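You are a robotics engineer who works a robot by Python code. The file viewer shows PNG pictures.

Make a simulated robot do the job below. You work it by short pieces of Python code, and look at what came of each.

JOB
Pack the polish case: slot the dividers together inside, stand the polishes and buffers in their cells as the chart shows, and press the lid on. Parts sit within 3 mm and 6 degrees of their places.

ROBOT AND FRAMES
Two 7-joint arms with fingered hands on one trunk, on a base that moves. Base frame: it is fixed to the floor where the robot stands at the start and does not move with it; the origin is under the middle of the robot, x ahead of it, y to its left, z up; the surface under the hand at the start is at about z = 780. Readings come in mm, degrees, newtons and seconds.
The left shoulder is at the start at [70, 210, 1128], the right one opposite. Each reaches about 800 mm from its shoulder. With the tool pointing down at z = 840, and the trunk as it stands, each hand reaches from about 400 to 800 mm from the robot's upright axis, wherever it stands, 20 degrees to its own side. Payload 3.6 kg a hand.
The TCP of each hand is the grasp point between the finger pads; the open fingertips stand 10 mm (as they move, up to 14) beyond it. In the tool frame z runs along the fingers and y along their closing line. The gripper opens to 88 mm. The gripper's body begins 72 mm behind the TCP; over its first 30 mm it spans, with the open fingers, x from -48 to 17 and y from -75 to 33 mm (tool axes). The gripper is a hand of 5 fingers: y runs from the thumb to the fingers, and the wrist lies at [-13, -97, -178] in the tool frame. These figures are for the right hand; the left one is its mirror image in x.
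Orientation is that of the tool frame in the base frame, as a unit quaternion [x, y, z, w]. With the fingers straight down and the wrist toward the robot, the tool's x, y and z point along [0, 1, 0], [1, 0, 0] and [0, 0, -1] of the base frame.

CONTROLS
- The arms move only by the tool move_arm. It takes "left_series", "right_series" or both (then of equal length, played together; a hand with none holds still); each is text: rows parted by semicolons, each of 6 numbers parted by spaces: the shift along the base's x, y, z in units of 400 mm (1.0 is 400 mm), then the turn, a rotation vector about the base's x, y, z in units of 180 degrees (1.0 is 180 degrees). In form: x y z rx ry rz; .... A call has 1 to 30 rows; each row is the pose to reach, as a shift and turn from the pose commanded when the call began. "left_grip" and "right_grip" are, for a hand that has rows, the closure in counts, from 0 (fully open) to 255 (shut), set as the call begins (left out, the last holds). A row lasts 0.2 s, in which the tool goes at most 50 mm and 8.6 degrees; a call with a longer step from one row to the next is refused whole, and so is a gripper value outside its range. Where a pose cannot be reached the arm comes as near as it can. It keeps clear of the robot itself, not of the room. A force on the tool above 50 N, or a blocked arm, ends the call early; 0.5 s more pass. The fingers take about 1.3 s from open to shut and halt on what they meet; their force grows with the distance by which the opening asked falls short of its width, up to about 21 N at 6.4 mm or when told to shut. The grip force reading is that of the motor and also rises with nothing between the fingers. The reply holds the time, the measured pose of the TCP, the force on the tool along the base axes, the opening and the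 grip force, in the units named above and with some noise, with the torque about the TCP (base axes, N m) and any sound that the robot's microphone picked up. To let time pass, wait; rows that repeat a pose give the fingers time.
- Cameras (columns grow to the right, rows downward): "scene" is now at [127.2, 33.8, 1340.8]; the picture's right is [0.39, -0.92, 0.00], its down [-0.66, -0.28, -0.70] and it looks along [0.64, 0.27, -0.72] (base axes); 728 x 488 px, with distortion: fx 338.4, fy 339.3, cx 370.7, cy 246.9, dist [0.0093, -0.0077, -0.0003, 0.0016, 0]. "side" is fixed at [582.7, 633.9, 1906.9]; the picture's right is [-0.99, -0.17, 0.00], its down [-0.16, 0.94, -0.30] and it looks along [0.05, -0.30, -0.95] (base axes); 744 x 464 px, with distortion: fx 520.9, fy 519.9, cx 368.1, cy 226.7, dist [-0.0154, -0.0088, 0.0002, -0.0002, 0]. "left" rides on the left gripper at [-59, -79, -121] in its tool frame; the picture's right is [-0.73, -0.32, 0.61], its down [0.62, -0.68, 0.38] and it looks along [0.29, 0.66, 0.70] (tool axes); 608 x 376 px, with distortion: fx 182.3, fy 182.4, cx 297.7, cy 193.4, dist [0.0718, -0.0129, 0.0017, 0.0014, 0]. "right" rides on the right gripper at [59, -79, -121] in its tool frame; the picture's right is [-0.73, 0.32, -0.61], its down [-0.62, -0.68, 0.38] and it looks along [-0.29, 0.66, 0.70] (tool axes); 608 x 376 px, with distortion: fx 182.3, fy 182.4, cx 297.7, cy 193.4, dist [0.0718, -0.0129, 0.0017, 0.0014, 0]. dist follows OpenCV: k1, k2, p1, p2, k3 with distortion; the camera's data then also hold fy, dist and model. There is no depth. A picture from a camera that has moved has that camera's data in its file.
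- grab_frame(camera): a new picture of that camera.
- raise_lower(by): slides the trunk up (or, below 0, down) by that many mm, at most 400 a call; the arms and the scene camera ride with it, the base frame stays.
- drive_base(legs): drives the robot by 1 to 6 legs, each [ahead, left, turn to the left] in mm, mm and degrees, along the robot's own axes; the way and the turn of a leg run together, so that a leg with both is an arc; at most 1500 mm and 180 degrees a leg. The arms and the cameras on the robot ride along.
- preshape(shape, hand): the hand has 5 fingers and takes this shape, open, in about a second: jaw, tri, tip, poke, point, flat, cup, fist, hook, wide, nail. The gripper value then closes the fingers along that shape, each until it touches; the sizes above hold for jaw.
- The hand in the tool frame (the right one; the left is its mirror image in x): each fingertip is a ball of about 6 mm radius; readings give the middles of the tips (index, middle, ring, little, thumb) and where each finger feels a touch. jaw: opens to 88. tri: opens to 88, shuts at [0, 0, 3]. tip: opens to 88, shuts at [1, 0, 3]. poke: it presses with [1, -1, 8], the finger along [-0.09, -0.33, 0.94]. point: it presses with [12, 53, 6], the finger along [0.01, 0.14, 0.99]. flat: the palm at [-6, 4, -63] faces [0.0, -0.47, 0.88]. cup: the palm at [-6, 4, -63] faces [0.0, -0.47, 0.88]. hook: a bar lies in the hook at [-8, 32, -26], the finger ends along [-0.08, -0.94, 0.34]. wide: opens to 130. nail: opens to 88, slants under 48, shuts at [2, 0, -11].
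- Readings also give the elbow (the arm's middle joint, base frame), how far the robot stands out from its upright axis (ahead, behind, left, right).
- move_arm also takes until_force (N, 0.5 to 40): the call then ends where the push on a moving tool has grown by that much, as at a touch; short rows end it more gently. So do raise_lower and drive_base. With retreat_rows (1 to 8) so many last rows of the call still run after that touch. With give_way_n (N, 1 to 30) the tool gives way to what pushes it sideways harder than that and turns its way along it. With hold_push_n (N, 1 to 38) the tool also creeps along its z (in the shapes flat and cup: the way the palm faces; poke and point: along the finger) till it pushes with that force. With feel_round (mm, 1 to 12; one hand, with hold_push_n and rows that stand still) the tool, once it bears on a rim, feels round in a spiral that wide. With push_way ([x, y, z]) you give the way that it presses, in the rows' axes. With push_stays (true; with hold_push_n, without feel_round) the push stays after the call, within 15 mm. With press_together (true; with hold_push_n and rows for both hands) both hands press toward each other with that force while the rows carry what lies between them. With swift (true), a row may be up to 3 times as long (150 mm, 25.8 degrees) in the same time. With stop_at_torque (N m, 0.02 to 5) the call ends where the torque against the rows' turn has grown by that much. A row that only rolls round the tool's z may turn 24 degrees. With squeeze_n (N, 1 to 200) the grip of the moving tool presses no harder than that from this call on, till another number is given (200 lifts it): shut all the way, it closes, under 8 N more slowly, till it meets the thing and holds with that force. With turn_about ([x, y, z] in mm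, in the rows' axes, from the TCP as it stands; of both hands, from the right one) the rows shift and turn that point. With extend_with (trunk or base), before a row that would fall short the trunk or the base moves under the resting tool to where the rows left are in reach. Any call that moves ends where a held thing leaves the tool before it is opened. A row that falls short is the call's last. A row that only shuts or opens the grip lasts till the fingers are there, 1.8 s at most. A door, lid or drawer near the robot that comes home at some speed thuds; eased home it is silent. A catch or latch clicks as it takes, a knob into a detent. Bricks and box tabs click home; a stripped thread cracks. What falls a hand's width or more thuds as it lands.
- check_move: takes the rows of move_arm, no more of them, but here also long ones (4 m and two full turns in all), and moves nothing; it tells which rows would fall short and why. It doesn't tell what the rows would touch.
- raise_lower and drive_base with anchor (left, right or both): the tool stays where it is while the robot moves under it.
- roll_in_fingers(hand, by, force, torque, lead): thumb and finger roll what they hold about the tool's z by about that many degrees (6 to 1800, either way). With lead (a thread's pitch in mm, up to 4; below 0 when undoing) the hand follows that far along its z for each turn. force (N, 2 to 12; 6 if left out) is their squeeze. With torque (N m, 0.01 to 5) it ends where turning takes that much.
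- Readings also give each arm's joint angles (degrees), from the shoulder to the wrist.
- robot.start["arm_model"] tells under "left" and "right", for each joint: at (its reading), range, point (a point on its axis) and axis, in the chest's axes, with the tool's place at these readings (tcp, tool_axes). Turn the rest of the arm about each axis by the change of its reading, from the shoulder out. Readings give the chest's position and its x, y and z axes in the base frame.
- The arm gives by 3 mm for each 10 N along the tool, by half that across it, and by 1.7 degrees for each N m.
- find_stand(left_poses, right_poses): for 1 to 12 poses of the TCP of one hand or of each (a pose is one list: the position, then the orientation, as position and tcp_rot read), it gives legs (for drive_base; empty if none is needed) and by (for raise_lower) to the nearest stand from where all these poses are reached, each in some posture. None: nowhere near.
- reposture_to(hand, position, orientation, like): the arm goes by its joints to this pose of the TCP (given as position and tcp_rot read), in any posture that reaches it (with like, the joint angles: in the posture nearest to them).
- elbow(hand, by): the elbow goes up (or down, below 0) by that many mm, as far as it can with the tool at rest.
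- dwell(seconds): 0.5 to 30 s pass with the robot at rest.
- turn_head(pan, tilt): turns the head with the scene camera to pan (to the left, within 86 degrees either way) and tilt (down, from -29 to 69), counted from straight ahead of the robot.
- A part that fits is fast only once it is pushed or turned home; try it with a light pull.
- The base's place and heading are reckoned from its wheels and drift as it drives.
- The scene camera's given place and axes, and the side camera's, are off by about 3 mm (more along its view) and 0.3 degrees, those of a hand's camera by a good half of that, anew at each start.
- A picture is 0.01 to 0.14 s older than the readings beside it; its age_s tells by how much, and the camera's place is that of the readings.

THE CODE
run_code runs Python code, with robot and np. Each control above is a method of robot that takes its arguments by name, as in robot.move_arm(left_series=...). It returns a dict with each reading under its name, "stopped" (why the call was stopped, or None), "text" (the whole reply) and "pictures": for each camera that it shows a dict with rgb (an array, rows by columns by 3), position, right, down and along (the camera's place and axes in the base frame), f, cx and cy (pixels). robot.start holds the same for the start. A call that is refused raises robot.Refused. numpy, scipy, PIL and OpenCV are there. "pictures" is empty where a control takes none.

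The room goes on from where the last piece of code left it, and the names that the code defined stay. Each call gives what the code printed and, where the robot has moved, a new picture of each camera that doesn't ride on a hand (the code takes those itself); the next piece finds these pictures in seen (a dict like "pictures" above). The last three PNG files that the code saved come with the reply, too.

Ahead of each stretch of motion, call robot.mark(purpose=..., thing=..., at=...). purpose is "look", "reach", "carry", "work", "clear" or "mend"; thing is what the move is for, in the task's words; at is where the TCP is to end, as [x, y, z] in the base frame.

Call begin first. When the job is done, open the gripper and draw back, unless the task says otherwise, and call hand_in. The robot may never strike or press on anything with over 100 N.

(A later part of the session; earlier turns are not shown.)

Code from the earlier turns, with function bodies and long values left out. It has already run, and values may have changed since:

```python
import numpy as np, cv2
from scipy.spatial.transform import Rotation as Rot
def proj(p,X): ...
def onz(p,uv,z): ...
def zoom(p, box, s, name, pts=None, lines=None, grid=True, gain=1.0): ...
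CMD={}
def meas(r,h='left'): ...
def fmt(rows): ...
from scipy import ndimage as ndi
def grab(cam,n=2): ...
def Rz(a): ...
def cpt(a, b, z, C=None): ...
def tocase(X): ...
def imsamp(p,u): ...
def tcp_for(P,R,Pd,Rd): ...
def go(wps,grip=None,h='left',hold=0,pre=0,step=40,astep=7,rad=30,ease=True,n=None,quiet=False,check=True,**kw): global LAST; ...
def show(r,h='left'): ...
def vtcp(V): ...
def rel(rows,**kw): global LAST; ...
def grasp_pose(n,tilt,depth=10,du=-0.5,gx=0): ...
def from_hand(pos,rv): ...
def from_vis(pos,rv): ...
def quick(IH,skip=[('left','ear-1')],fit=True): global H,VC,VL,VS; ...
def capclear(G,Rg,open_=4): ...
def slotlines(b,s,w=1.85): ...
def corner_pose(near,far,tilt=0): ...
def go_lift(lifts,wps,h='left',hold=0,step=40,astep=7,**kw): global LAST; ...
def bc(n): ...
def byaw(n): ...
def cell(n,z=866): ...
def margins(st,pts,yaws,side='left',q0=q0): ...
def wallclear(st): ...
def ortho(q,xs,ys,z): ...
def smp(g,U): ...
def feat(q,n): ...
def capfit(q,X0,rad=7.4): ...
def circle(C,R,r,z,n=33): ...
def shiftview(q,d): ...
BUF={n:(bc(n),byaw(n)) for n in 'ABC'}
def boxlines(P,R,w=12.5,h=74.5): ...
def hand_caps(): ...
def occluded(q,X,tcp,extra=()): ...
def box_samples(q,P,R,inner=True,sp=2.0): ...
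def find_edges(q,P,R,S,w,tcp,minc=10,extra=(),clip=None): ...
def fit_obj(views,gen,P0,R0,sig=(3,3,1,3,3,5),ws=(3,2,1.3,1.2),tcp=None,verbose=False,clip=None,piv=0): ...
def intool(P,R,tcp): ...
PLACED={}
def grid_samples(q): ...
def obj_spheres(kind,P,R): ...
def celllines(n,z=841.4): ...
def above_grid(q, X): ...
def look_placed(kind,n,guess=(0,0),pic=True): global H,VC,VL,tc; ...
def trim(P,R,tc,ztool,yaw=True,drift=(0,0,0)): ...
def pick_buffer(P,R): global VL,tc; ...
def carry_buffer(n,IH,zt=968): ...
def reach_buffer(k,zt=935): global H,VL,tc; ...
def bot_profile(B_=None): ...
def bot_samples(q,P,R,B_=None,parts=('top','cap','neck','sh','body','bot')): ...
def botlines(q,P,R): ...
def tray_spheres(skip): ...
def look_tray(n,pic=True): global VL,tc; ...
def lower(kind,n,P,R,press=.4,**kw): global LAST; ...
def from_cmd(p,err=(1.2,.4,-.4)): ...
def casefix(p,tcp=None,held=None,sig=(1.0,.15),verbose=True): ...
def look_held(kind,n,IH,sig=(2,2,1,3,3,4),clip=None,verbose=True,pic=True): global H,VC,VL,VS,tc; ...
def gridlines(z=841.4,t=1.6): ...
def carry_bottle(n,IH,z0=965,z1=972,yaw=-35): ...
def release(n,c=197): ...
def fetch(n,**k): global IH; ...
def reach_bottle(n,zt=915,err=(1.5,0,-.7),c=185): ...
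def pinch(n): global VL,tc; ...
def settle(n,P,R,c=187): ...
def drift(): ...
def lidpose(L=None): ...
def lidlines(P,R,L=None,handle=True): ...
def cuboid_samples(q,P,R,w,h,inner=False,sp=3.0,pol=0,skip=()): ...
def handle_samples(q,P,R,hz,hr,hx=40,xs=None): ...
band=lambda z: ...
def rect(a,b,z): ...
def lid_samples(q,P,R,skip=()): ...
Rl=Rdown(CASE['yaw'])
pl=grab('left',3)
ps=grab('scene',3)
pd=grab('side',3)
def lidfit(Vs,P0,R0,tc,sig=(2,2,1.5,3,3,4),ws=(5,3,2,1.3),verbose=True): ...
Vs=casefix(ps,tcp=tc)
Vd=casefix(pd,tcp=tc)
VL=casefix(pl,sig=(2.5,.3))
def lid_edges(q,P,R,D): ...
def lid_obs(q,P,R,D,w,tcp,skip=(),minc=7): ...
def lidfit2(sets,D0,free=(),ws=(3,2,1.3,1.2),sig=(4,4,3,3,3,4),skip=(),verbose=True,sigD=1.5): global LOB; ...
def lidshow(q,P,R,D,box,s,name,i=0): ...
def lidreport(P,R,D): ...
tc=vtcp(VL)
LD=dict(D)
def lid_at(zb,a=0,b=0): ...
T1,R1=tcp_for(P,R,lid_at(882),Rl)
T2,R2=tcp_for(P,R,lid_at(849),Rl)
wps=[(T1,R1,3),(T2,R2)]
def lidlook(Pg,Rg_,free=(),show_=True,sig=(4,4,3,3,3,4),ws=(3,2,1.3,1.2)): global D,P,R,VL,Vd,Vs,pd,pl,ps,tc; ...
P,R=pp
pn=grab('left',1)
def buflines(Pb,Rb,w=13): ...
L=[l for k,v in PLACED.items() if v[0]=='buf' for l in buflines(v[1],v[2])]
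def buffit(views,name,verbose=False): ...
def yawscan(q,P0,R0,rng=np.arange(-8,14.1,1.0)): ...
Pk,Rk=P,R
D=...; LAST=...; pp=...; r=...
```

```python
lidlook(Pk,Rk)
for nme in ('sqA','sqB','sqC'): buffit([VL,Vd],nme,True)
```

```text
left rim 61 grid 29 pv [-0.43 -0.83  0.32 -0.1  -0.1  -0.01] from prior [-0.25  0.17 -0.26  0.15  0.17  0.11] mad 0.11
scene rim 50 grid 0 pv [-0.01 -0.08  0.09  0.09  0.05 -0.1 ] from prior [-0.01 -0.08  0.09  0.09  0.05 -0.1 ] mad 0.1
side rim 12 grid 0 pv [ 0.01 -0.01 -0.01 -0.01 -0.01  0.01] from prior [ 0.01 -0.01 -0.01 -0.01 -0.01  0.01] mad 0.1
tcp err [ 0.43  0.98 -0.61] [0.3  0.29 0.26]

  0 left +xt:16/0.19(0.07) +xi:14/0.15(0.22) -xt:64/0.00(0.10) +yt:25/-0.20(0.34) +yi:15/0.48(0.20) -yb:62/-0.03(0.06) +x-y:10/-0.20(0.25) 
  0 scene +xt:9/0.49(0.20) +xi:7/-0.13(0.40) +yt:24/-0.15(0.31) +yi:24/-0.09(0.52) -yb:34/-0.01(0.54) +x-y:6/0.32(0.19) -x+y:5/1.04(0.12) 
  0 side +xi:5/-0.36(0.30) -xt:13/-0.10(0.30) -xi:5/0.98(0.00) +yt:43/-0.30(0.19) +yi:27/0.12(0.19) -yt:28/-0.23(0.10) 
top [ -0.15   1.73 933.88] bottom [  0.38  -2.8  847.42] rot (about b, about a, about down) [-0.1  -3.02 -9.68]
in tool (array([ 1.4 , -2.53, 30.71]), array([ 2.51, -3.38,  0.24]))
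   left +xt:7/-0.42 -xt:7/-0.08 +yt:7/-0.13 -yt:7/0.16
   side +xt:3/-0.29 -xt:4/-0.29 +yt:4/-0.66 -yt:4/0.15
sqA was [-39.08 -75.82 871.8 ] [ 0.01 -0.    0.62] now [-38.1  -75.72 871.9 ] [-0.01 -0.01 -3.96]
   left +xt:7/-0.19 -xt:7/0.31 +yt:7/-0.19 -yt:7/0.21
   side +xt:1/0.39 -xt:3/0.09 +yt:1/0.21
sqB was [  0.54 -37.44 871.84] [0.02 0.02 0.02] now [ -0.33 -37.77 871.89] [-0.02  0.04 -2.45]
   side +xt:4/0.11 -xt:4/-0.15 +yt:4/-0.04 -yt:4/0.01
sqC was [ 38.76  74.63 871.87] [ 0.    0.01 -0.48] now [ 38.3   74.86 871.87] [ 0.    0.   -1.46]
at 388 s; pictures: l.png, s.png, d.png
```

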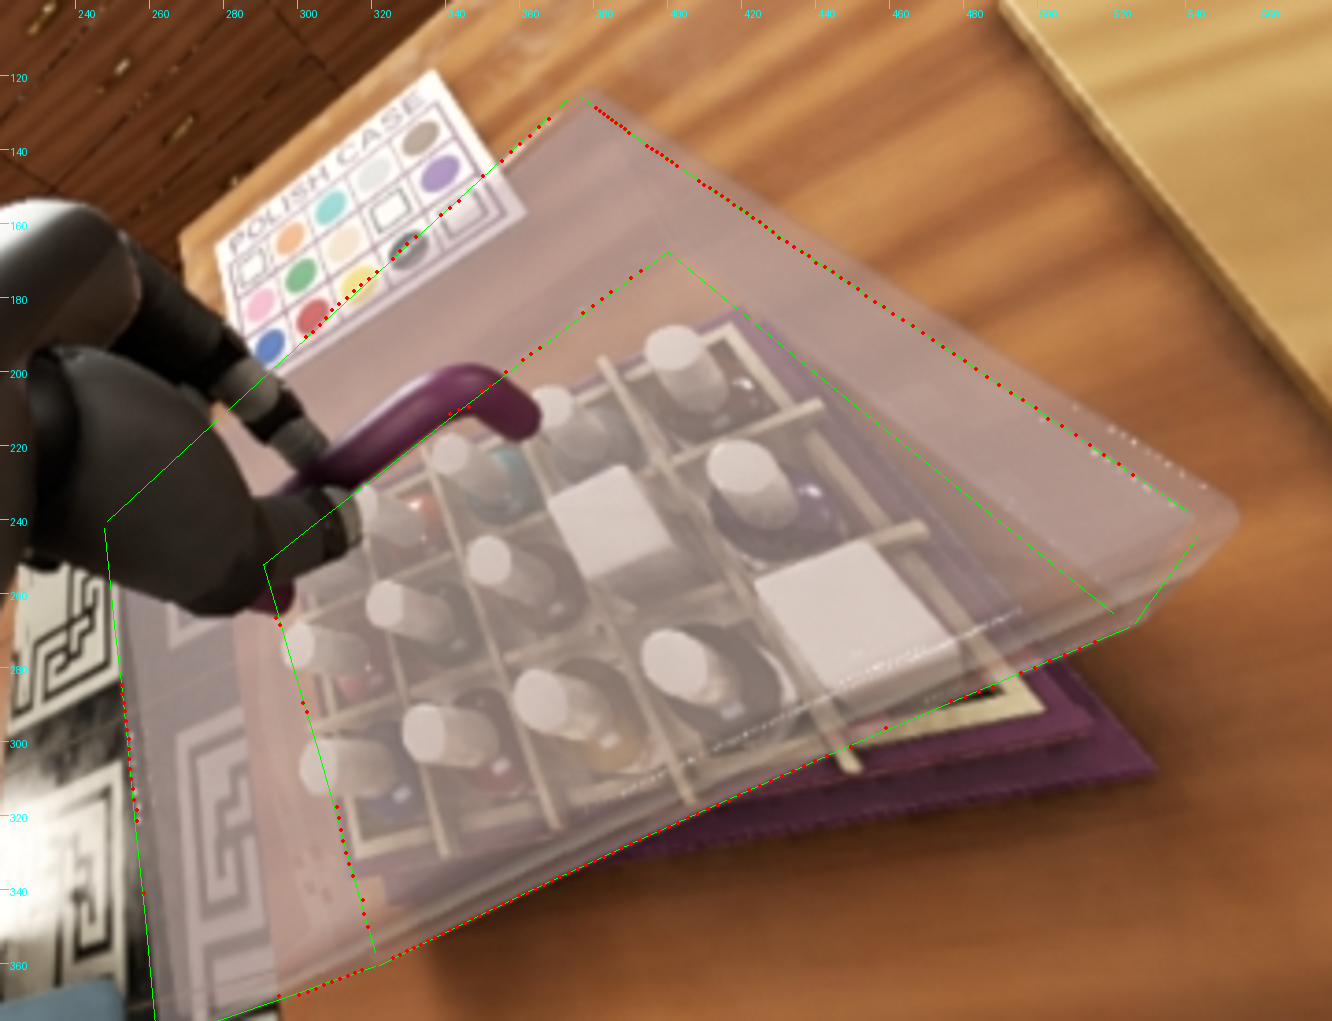

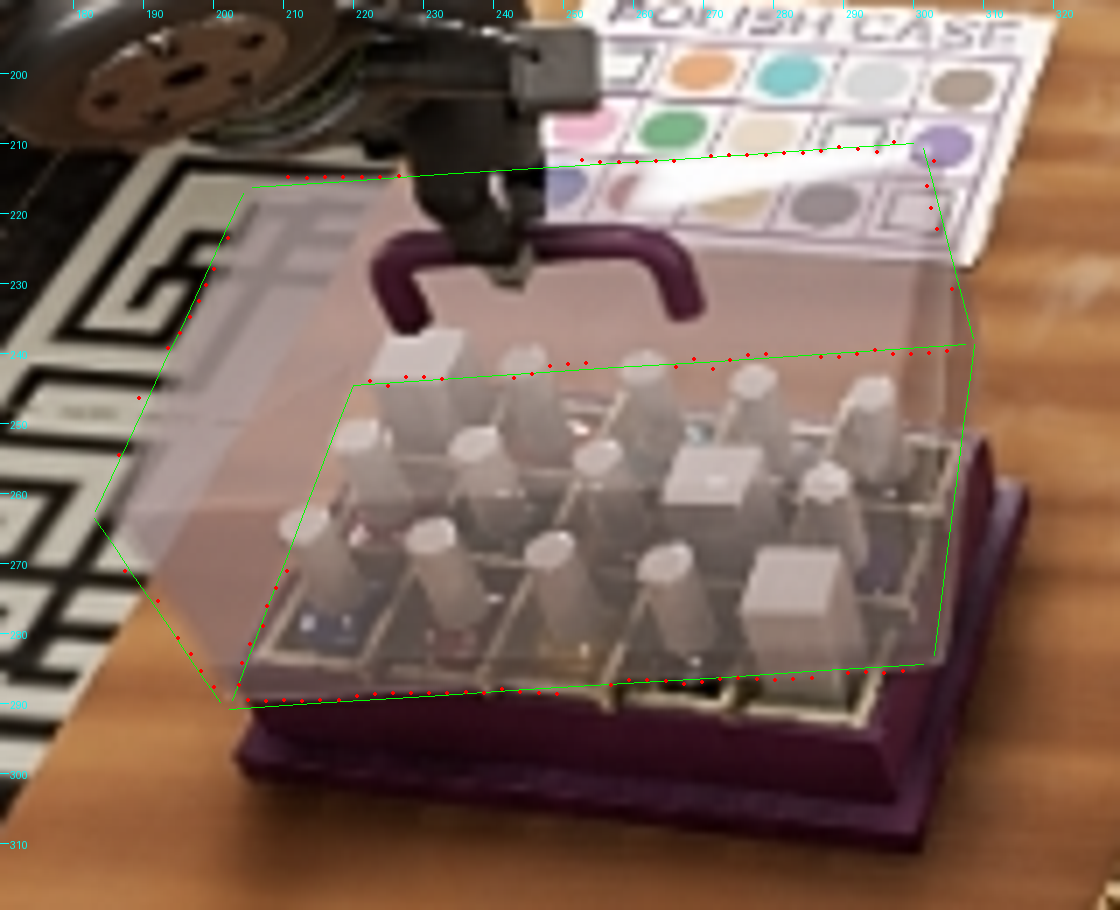

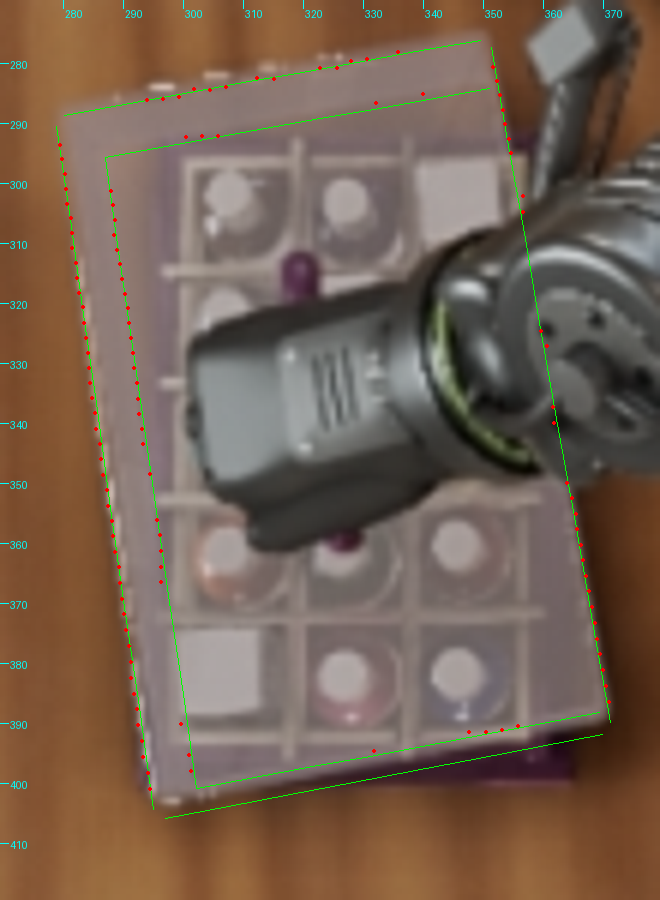

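```python
PIV=np.array([-1.1,-1.65,1.0])
def lid_from(tc,rx,ry,rz,piv=None):
    Rn=tc[1]@Rot.from_euler('YXZ',[ry,rx,rz],degrees=True).as_matrix(); return tc[0]+tc[1]@(PIV if piv is None else piv)+Rn[:,2]*28.3,Rn
def lidscore(q,P0,Rn,tc):
    sc=0
    for nm,fn,t,m,L in lid_edges(q,P0,Rn,LD):
        if nm[-1]=='i' or len(nm)==4: continue
        ss=np.linspace(-L,L,24); X=P0+fn(LD,ss)@Rn.T; u=proj(q,X); nn=proj(q,X+Rn@m*.1)-u; nn/=np.linalg.norm(nn,axis=1,keepdims=True)
        ok=(u[:,1]<q['rgb'].shape[0]-6)
        b=q['rgb'][...,2].astype(float) if 'blue' not in q else q['blue']; q['blue']=b
        f=lambda u: ndi.map_coordinates(b,[u[:,1],u[:,0]],order=1,mode='nearest')
        sc+=np.clip(f(u-1.2*nn)-f(u+1.2*nn),-10,35)[ok].sum()*(1 if nm!='+xt' else .3)
    return sc
def lidscan(views,tc,rx=2.2,rys=np.arange(-6,6.1,.75),rzs=np.arange(-8,14.1,1)):
    S=[(sum(lidscore(q,*lid_from(tc,rx,ry,rz),tc) for q in views),ry,rz) for ry in rys for rz in rzs]
    return max(S)
def quick(tag=''):
    p_=grab('left',1); q=dict(VL); q['rgb']=p_['rgb']; q.pop('sp',None); q.pop('blue',None)
    sc,ry,rz=lidscan([q],tc)
    (pp,),D=lidfit2([([q],*lid_from(tc,2.2,ry,rz),tc)],LD,sig=(.3,.3,.3,.5,2,2),ws=(2,1.3),verbose=False)
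    print(tag,LAST['clock'],'scan',ry,rz,'in tool',intool(*pp,tc)[1],'case',np.degrees(Rot.from_matrix(Rl.T@pp[1]).as_rotvec()),LAST['left_fingertips'][0],LAST['left_fingertips'][4]); return pp
print(lidscan([VL],tc))
Pe,Re=lid_from(tc,2.2,0,0.25)
robot.mark(purpose='mend',thing='lid',at=[float(x) for x in CMD['left'][0]+[0,0,3]])
Tn,Rn=tcp_for(Pe,Re,lid_at(851.5),Rl)
p0,R0=CMD['left']; dv=np.r_[Tn-p0,np.degrees(Rot.from_matrix(Rn@R0.T).as_rotvec())]; print(dv)
N=12; s=np.arange(1,N+1)/N; mj=10*s**3-15*s**4+6*s**5
rows=np.vstack([np.outer(mj,dv),dv,dv])
r=robot.move_arm(left_series=fmt(rows)); LAST=r; CMD['left']=(Tn,Rn); show(r)
pl=grab('left',2); VL=casefix(pl,sig=(2.5,.3)); tc=vtcp(VL); print(tc[0]-CMD['left'][0])
quick()
for i in range(4):
    LAST=robot.dwell(seconds=0.5); pp=quick()
```

```text
(np.float64(1740.6891650563728), np.float64(-2.25), np.float64(0.0))
[-0.06  0.85  2.79 -0.39  0.05 -9.74]
t 390.4 stop None | pos [678.3 551.8 967. ] err [-1.13  2.01 -1.07] rerr [0.04 0.38 0.62] | F [-0.27, 0.13, -2.68] T [0.01, 0.01, -0.02] w 7.9 g 10.0 | q [72.1, 89.2, -82.3, 108.6, 58.0, -50.6, 48.4]
    left_touch [[-0.6, 4.4, 4.3], None, None, None, [-1.0, -6.7, 2.8]]
left rim 58 grid 26 pv [-0.73  0.51  0.2  -0.21 -0.14 -0.27] from prior [-0.61  0.89 -0.42  0.04  0.06  0.14] mad 0.11
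[ 0.28  1.54 -0.86]
 390.4 scan -1.5 1.0 in tool [ 2.39 -1.23  0.47] case [ 0.17 -1.38  0.22] [-1.0, 8.5, 3.2] [-0.9, -11.0, 1.1]
 390.9 scan -0.75 1.0 in tool [ 2.19 -0.74  0.61] case [-0.03 -0.89  0.35] [-1.0, 8.5, 3.2] [-0.9, -11.0, 1.1]
 391.4 scan -0.75 1.0 in tool [ 2.29 -0.5   0.5 ] case [ 0.07 -0.65  0.23] [-1.0, 8.5, 3.2] [-0.9, -11.0, 1.1]
 391.9 scan -0.75 1.0 in tool [ 2.29 -0.58  0.5 ] case [ 0.06 -0.73  0.24] [-1.0, 8.5, 3.2] [-0.9, -11.0, 1.1]
 392.4 scan -0.75 1.0 in tool [ 2.31 -0.76  0.53] case [ 0.08 -0.92  0.27] [-1.0, 8.5, 3.2] [-0.9, -11.0, 1.1]
at 392 s; pictures: scene, side
```

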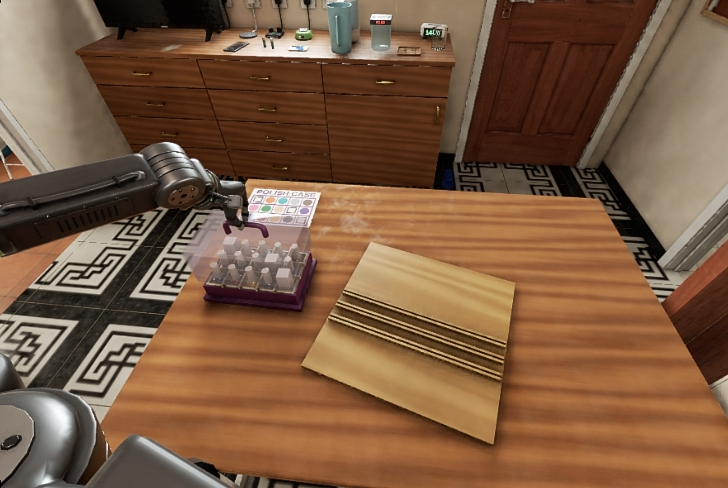

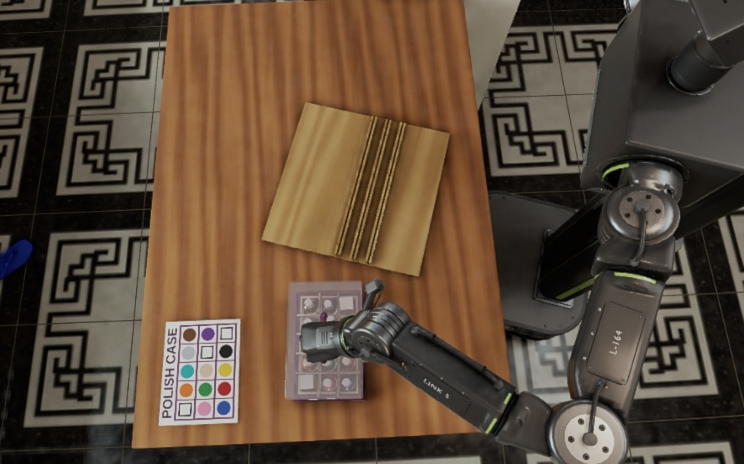

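```python
lidlook(*pp,free=('A','B','H','t','r'))
zoom(Vs,(170,190,330,320),7,'s.png')
for nme in ('sqA','sqB','sqC'): buffit([VL,Vd],nme,True)
```

```text
left rim 74 grid 27 pv [-0.71  0.52  0.25 -0.21 -0.14 -0.28] from prior [-0.59  0.8  -0.38  0.03  0.07  0.13] mad 0.12
scene rim 46 grid 0 pv [-0.02 -0.02  0.05  0.11  0.07 -0.13] from prior [-0.02 -0.02  0.05  0.11  0.07 -0.13] mad 0.1
side rim 10 grid 0 pv [ 0.   -0.01  0.   -0.02 -0.    0.02] from prior [ 0.   -0.01  0.   -0.02 -0.    0.02] mad 0.05
tcp err [ 0.28  1.43 -0.83] [0.18 0.19 0.28]

  0 left +xt:32/-0.01(0.10) +xi:16/0.11(0.10) -xt:70/-0.01(0.25) -xi:52/-0.01(0.10) +yt:33/-0.10(0.10) +yi:26/0.39(0.20) -yb:70/0.00(0.10) -x-y:11/-0.01(0.03) 
  0 scene +xt:11/0.20(0.20) +xi:4/-0.49(0.10) -xb:15/-0.08(0.20) +yt:22/0.20(0.20) +yi:19/0.00(0.40) -yb:33/-0.57(0.10) +x-y:3/-0.60(0.00) -x+y:4/-0.09(0.40) 
  0 side +xt:27/-0.00(0.20) +xi:8/0.02(0.10) -xt:24/0.10(0.00) -xi:23/0.10(0.00) +yt:43/0.01(0.10) +yi:23/-0.73(0.20) -yb:21/-0.00(0.10) +x-y:3/0.60(0.00) -x-y:3/0.30(0.00) 
{'A': np.float64(69.3667267175237), 'B': np.float64(106.81398913496245), 'H': np.float64(88.58327084545292), 't': np.float64(1.2988062807337786), 'r': np.float64(2.135659968625201)}
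top [ -0.13  -0.31 936.46] bottom [ -0.02  -0.71 847.87] rot (about b, about a, about down) [-0.08 -0.26  0.2 ]
in tool (array([-1.91, -2.73, 30.7 ]), array([ 2.14, -0.1 ,  0.47]))
   left +xt:7/0.57 -xt:7/-0.11 +yt:7/-0.18 -yt:7/0.31
   side +xt:4/-0.10 -xt:4/-0.56 +yt:4/-0.76 -yt:4/-0.01
sqA was [-39.08 -75.82 871.8 ] [ 0.01 -0.    0.62] now [-38.58 -75.24 871.88] [-0.02 -0.01 -3.38]
   left +xt:5/-0.21 -xt:6/0.28 +yt:6/-0.14 -yt:6/0.26
   side -xt:3/0.11 +yt:2/-1.04 -yt:1/0.01
sqB was [  0.54 -37.44 871.84] [0.02 0.02 0.02] now [ -0.61 -37.65 871.86] [-0.02  0.03 -2.04]
   left +xt:1/-0.61 -xt:2/0.99 -yt:3/0.06
   side +xt:4/0.09 -xt:4/-0.05 +yt:3/0.06 -yt:4/-0.08
sqC was [ 38.76  74.63 871.87] [ 0.    0.01 -0.48] now [ 37.93  74.86 871.85] [ 0.    0.01 -1.16]
at 392 s; pictures: l.png, d.png, s.png
```

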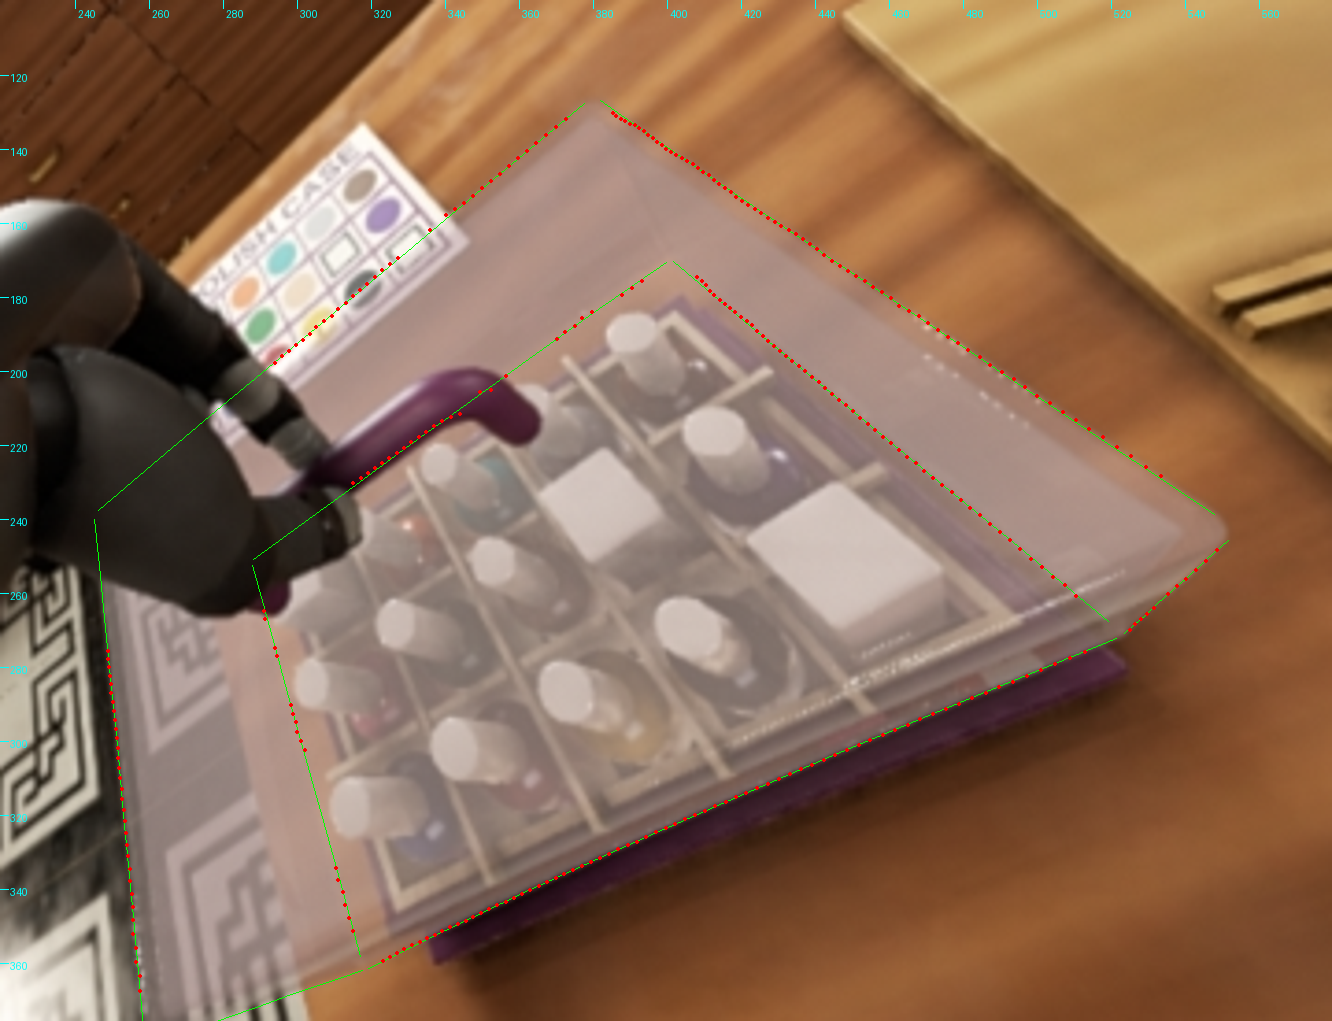

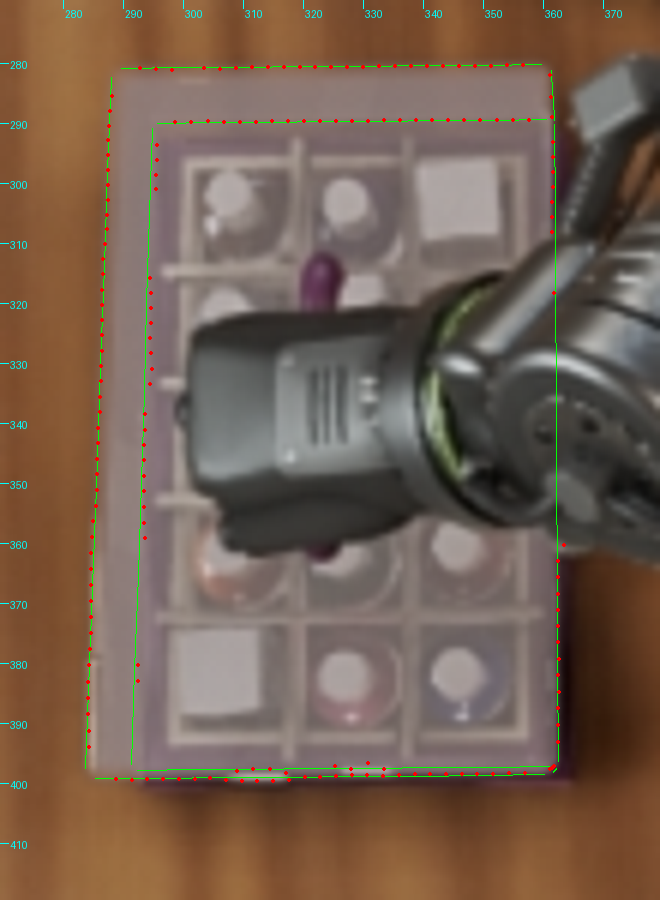

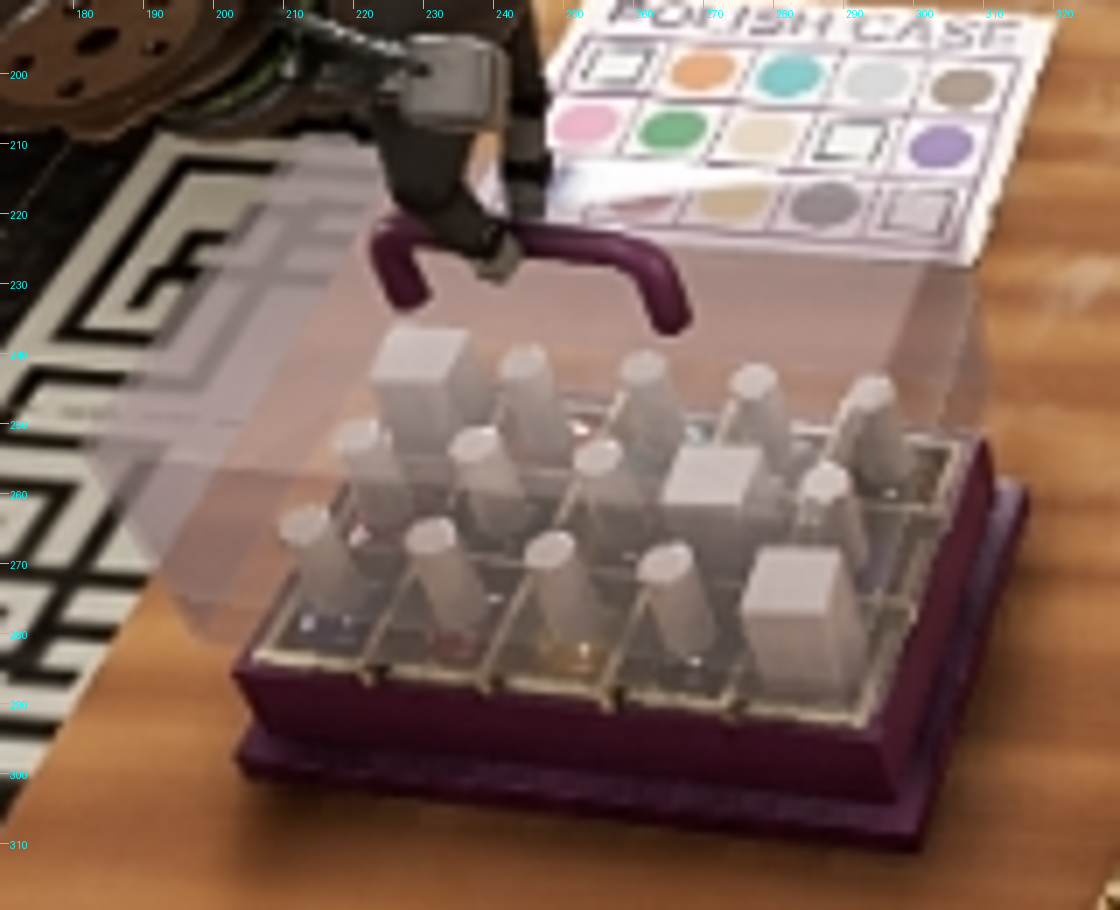

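```python
def sq_edges(q,Pb,Rb,w=12.6,zs=871.8):
    out=[]
    for n,t in (((1,0),(0,1)),((-1,0),(0,1)),((0,1),(1,0)),((0,-1),(1,0))):
        n=np.r_[n,0.]; t=np.r_[t,0.]
        S=[(n*w+t*s,t,n,1,'e') for s in np.linspace(-9.5,9.5,20)]
        ob=find_edges(q,Pb,Rb,S,1.5,tc,minc=8)
        if len(ob)<8: out.append(None); continue
        X=tocase(np.array([np.ravel(onz(q,o[1],zs)) for o in ob]))[:,:2]; c=X.mean(0); d=np.linalg.svd(X-c)[2][0]
        ang=(np.degrees(np.arctan2(d[1],d[0]))+45)%90-45; out.append((c.round(1).tolist(),round(float(ang),1),round(float(np.std((X-c)@[-d[1],d[0]])),2)))
    return out
for nme in ('sqA','sqB','sqC'):
    Pn,Rn=buffit([VL,Vd],nme)
    for q in (VL,Vd,Vs): print('  ',q['cam'],sq_edges(q,Pn,Rn))
(pp,),D=lidfit2([([VL,Vs,Vd],P,R,tc)],LD); P,R=pp; lidreport(P,R,D)
```

```text
sqA was [-39.08 -75.82 871.8 ] [ 0.01 -0.    0.62] now [-38.58 -75.24 871.88] [-0.02 -0.01 -3.38]
   left [([-39.4, -62.2], 4.9, 0.06), ([-37.8, -87.9], 3.4, 0.05), ([-25.9, -74.5], 3.2, 0.04), ([-51.3, -75.9], 3.7, 0.09)]
   side [([-39.3, -62.7], 5.6, 0.33), ([-37.8, -89.0], -0.6, 0.18), ([-24.5, -74.4], 6.6, 0.19), ([-51.1, -76.0], 3.0, 0.09)]
   scene [([-39.5, -63.6], 3.0, 0.11), ([-38.0, -88.7], 4.6, 0.19), ([-26.2, -74.5], 5.2, 0.1), ([-51.3, -76.0], 5.9, 0.17)]
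sqB was [  0.54 -37.44 871.84] [0.02 0.02 0.02] now [ -0.61 -37.65 871.86] [-0.02  0.03 -2.04]
   left [([-2.1, -24.9], 2.2, 0.12), ([-0.1, -50.6], 3.4, 0.12), ([12.2, -37.2], 2.6, 0.04), ([-13.4, -38.1], 3.1, 0.09)]
   side [None, ([-5.2, -50.1], 5.0, 0.25), None, None]
   scene [([-1.2, -25.5], 3.5, 0.15), ([-0.4, -51.1], -0.8, 0.15), ([10.9, -37.5], 5.8, 0.97), ([-13.4, -38.2], 7.1, 0.08)]
sqC was [ 38.76  74.63 871.87] [ 0.    0.01 -0.48] now [ 37.93  74.86 871.85] [ 0.    0.01 -1.16]
   left [None, None, None, ([25.0, 74.5], 5.1, 0.24)]
   side [([37.7, 87.7], 1.5, 0.22), ([38.2, 62.2], 0.1, 0.09), None, ([25.4, 74.6], 2.0, 0.05)]
   scene [([37.2, 86.3], 5.5, 0.19), ([37.4, 60.5], 1.6, 0.07), ([49.6, 72.3], 4.6, 0.11), ([25.3, 74.6], 5.1, 0.11)]

  0 left +xt:32/-0.20(0.20) +xi:13/0.61(0.10) -xt:70/0.14(0.24) -xi:52/0.10(0.11) +yt:33/0.20(0.21) +yi:24/0.76(0.25) -yb:70/0.00(0.00) -x-y:7/-0.32(0.31) 
  0 scene +xt:10/-0.05(0.25) +xi:4/-0.15(0.10) -xb:15/-0.60(0.20) +yt:22/0.35(0.15) +yi:17/0.00(0.30) -yb:7/-0.31(0.40) +x-y:3/-1.10(0.00) -x+y:4/-0.30(0.45) 
  0 side +xt:27/0.11(0.20) +xi:12/-0.75(0.05) -xt:24/-0.00(0.00) -xi:23/0.20(0.10) +yt:43/-0.09(0.10) +yi:35/0.10(0.40) -yb:23/0.00(0.10) +x-y:3/0.20(0.00) -x-y:3/0.19(0.21) 
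top [  0.14   0.02 937.58] bottom [ -0.51  -1.36 851.01] rot (about b, about a, about down) [ 0.43 -0.92  0.29]
at 392 s; pictures: none, as the robot has not moved
```

```python
robot.mark(purpose='carry',thing='lid',at=[float(x) for x in np.r_[CMD['left'][0][:2],914]])
ds=[0.5,1.5,3,5,7.5,10,12.5,15,17.5,20,22.5,25,26,26]
rows=[(0.3*min(1,(i+1)/4),1.2*min(1,(i+1)/4),d) for i,d in enumerate(ds)]
Pp,Rp=P.copy(),R.copy(); c0=CMD['left'][0].copy()
r=rel(rows,until_force=1.8)
lidlook(Pp+(CMD['left'][0]-c0),Rp)
```

```text
t 395.4 stop None | pos [679.7 553.5 941.8] err [ 0.19  2.48 -0.27] rerr [0.04 0.38 0.53] | F [0.8, 0.4, -2.7] T [0.0, -0.01, 0.0] w 7.4 g 10.1 | q [69.4, 88.2, -84.0, 107.2, 54.8, -47.0, 51.0]
    left_touch [[-1.0, 4.3, 3.6], None, None, None, [-1.1, -7.6, 3.9]]
    tips [[-0.7, 6.5, 2.6], [7.4, -1.7, -49.6]] [-0.9, -11.0, 1.1]
left rim 62 grid 32 pv [-0.87  0.36  0.77 -0.1  -0.17 -0.03] from prior [0.37 0.51 0.05 0.01 0.09 0.3 ] mad 0.19
scene rim 50 grid 0 pv [-0.02 -0.05  0.12  0.08  0.03 -0.09] from prior [-0.02 -0.05  0.12  0.08  0.03 -0.09] mad 0.1
side rim 1 grid 0 pv [0. 0. 0. 0. 0. 0.] from prior [0. 0. 0. 0. 0. 0.] mad 0.0
tcp err [ 1.    1.3  -0.45] [0.16 0.21 0.45]

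  0 left +xt:33/0.09(0.09) +xi:11/0.11(0.40) -xt:70/0.11(0.30) -xi:50/-0.01(0.20) +yt:31/-0.40(0.10) +yi:27/0.09(0.50) -yb:70/-0.00(0.01) -x-y:12/0.01(0.12) 
  0 scene +xt:16/0.06(0.14) +xi:9/0.40(0.40) -xb:16/-0.45(0.05) +yt:18/-0.60(0.20) +yi:19/0.29(0.41) -yb:35/0.00(0.10) +x-y:4/-0.65(0.15) -x+y:6/0.05(0.30) 
  0 side +xt:26/-0.10(0.20) +xi:17/-0.30(0.30) -xt:24/0.10(0.15) -xi:21/-0.20(0.30) +yt:42/-0.01(0.20) +yi:32/-0.10(0.10) -yb:22/-0.10(0.10) +x-y:3/0.11(0.01) -x-y:3/0.20(0.01) 
top [  0.14   0.95 911.98] bottom [  0.65  -0.58 825.41] rot (about b, about a, about down) [-0.33 -1.02 -0.59]
in tool (array([-1.57, -3.39, 29.54]), array([ 1.87, -0.83, -0.16]))
at 395 s; pictures: scene, side, l.png, s.png, d.png
```

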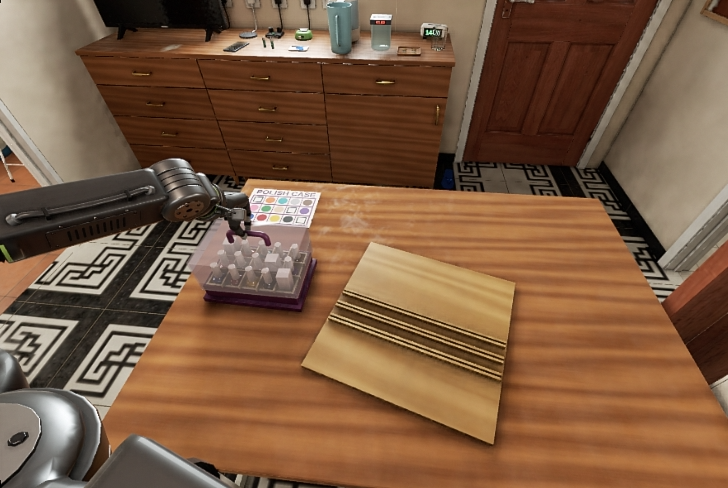

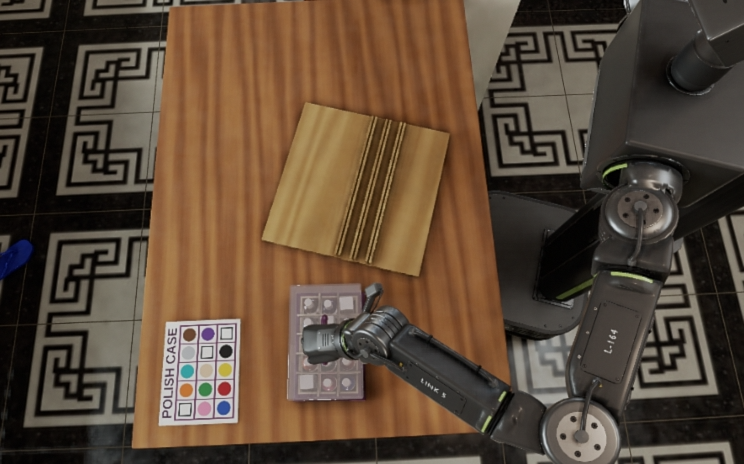

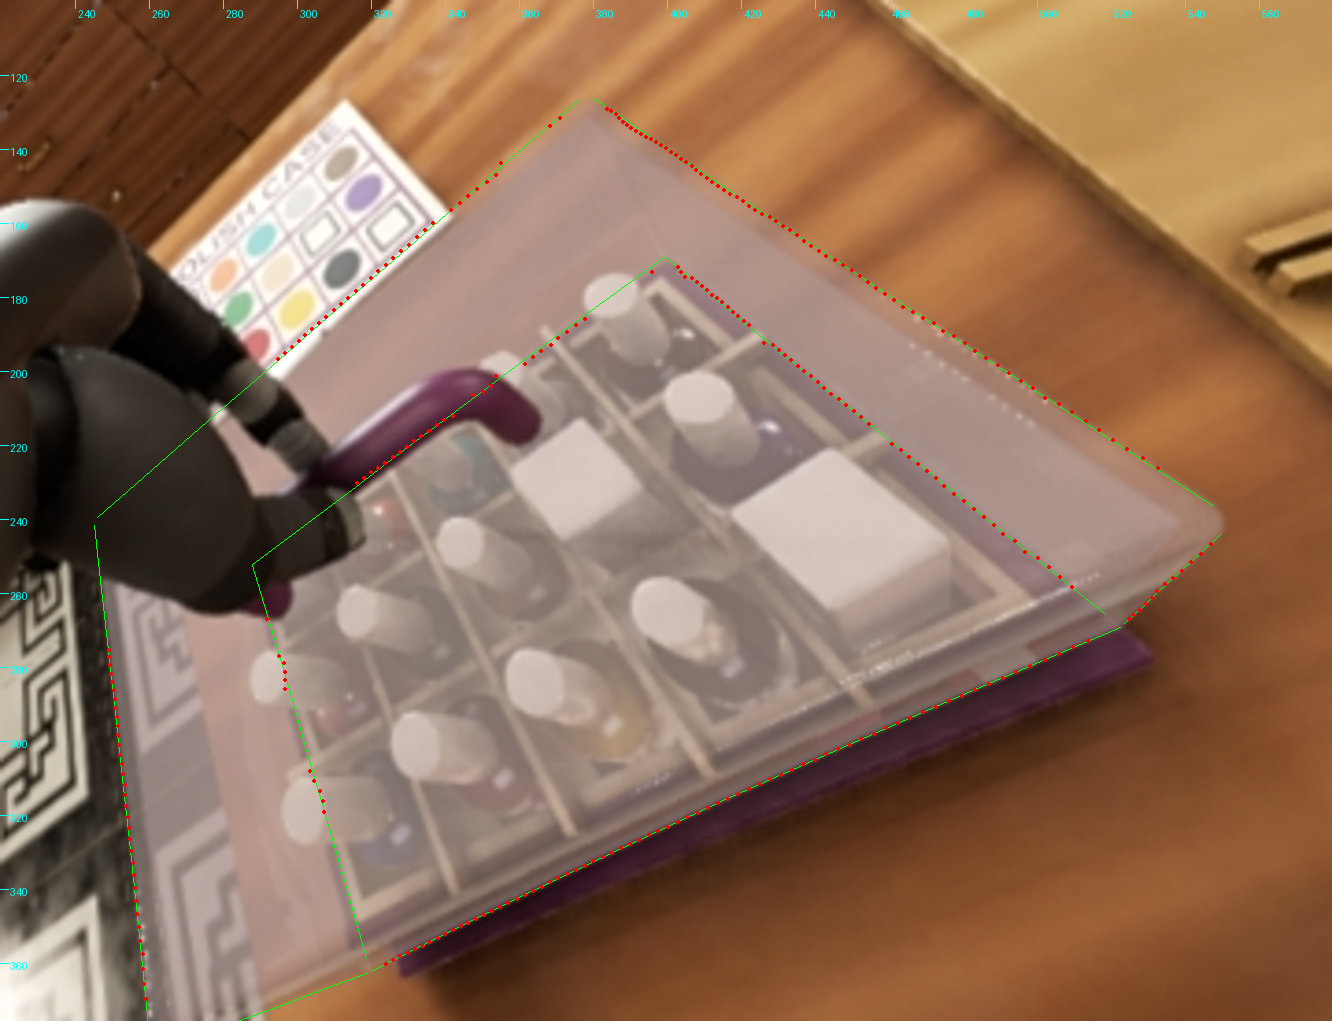

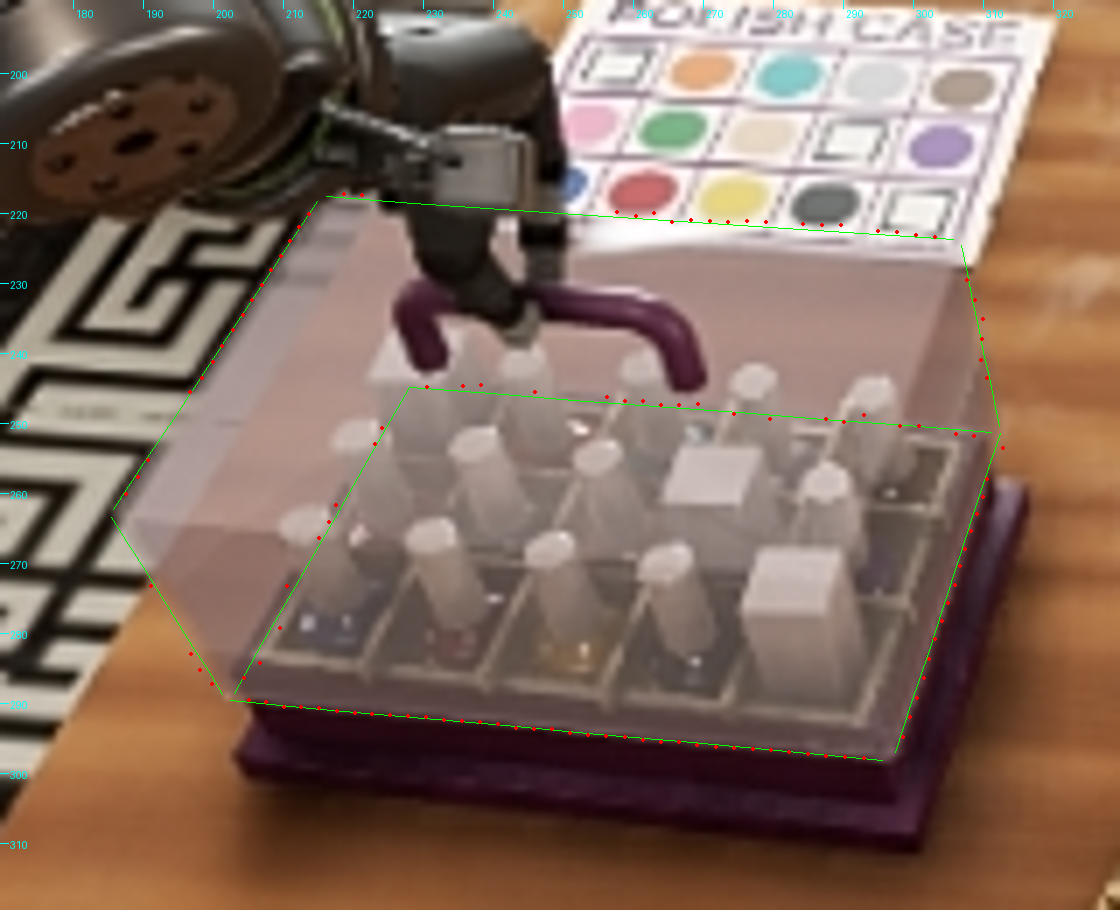

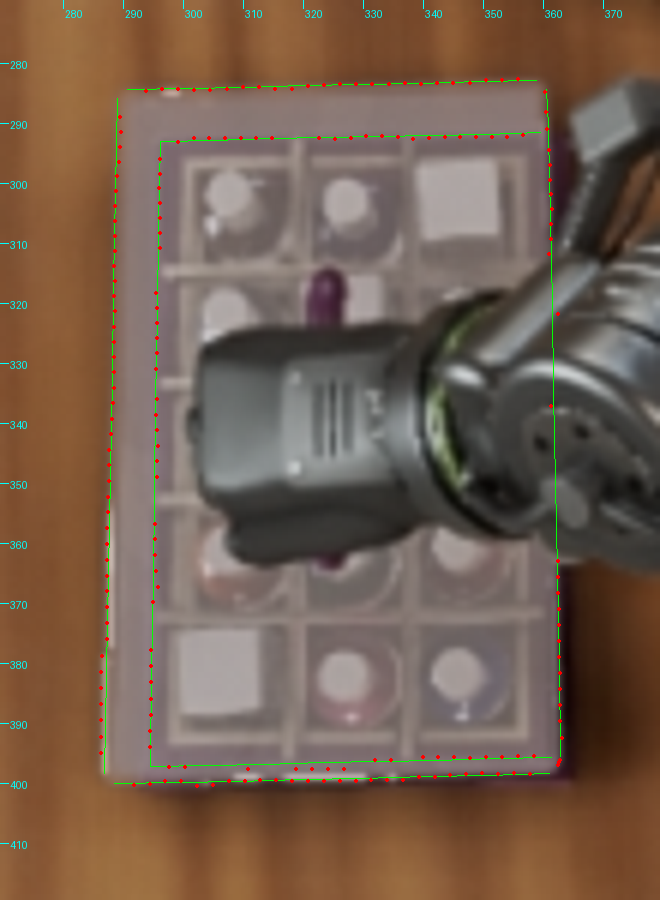

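```python
ds=[1,3,6,9,12,15,17.5,20,22,23.5,25,26.5,28,29.5,31,32,33]
rows=[(-0.3*min(1,(i+1)/4),-0.6*min(1,(i+1)/4),d) for i,d in enumerate(ds)]
Pp,Rp=P.copy(),R.copy(); c0=CMD['left'][0].copy(); m0=meas(LAST)[0]
r=rel(rows,until_force=4.0)
print('went',meas(r)[0]-m0, r['text'][:300])
lidlook(Pp+np.r_[0,-.5,meas(r)[0][2]-m0[2]],Rl)
```

```text
t 399.1 stop stopped in row 16 (left hand): the force on the tool changed by as much as was asked; the commanded pose now lies on the row's line, as far along as the tool got | pos [679.1 552.3 914.3] err [-0.23  1.92  5.23] rerr [0.13 0.3  0.53] | F [-0.6, 0.6, 0.5] T [-0.03, 0.01, 0.02] w 8.0 g 10.6 | q [66.3, 86.7, -85.5, 105.7, 50.7, -43.5, 54.6]
    left_touch [[-1.1, 4.3, 4.2], None, None, None, [-0.3, -7.7, 3.5]]
    stopped in row 16 (left hand) the force on the tool changed by as much as was asked; the commanded pose now lies on the row's line, as far along as the tool got
    tips [[-1.4, 7.7, 3.2], [7.4, -1.7, -49.6]] [0.2, -11.0, 2.4]
went [ -0.6  -1.2 -27.5] clock: 399.1
left_position: [679.1, 552.3, 914.3]
left_tcp_rot: [0.637, 0.771, 0.013, 0.013]
left_ft_force: [-0.6, 0.6, 0.5]
left_torque: [-0.03, 0.01, 0.02]
left_gripper_width: 8.0
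left_grasp_force: 10.6
left_shape: tip
left_fingertips: [[-1.4, 7.7, 3.2], [7.4, -1.7, -49.6], [21.3, -3.0, -55.5], [3
left rim 14 grid 15 pv [-0.91  0.24  0.74 -0.14 -0.18 -0.28] from prior [-0.39  0.63  0.18  0.05  0.05  0.07] mad 0.1
scene rim 35 grid 0 pv [-0.06 -0.13  0.12  0.08  0.04 -0.09] from prior [-0.06 -0.13  0.12  0.08  0.04 -0.09] mad 0.1
side rim 1 grid 0 pv [ 0.   -0.01  0.   -0.01 -0.   -0.  ] from prior [ 0.   -0.01  0.   -0.01 -0.   -0.  ] mad 0.0
tcp err [ 0.61  1.21 -0.22] [0.2  0.17 0.22]

  0 left +xt:34/0.04(0.05) +xi:4/0.01(0.20) -xt:70/0.05(0.20) -xi:4/0.54(0.50) +yt:36/0.00(0.15) +yi:24/0.80(0.30) -yb:70/0.00(0.00) +x-y:3/-0.20(0.40) -x-y:12/-0.05(0.15) 
  0 scene +xi:7/0.30(0.30) -xb:13/-0.40(0.10) +yt:21/-0.10(0.20) +yi:10/0.35(0.60) -yb:34/0.10(0.10) +x-y:5/-0.60(0.20) -x+y:4/0.20(0.55) 
  0 side +xt:25/-0.10(0.30) +xi:10/0.45(0.15) -xt:24/-0.00(0.10) +yt:40/-0.10(0.20) +yi:32/0.95(0.15) -yb:23/-0.20(0.30) +x-y:3/0.10(0.00) -x-y:3/0.40(0.00) 
top [ -0.47   0.82 884.67] bottom [ -0.48   0.54 798.09] rot (about b, about a, about down) [ 0.01 -0.19 -0.08]
in tool (array([-1.11, -3.3 , 29.3 ]), array([ 2.25, -0.03,  0.12]))
at 399 s; pictures: scene, side, l.png, s.png, d.png
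```

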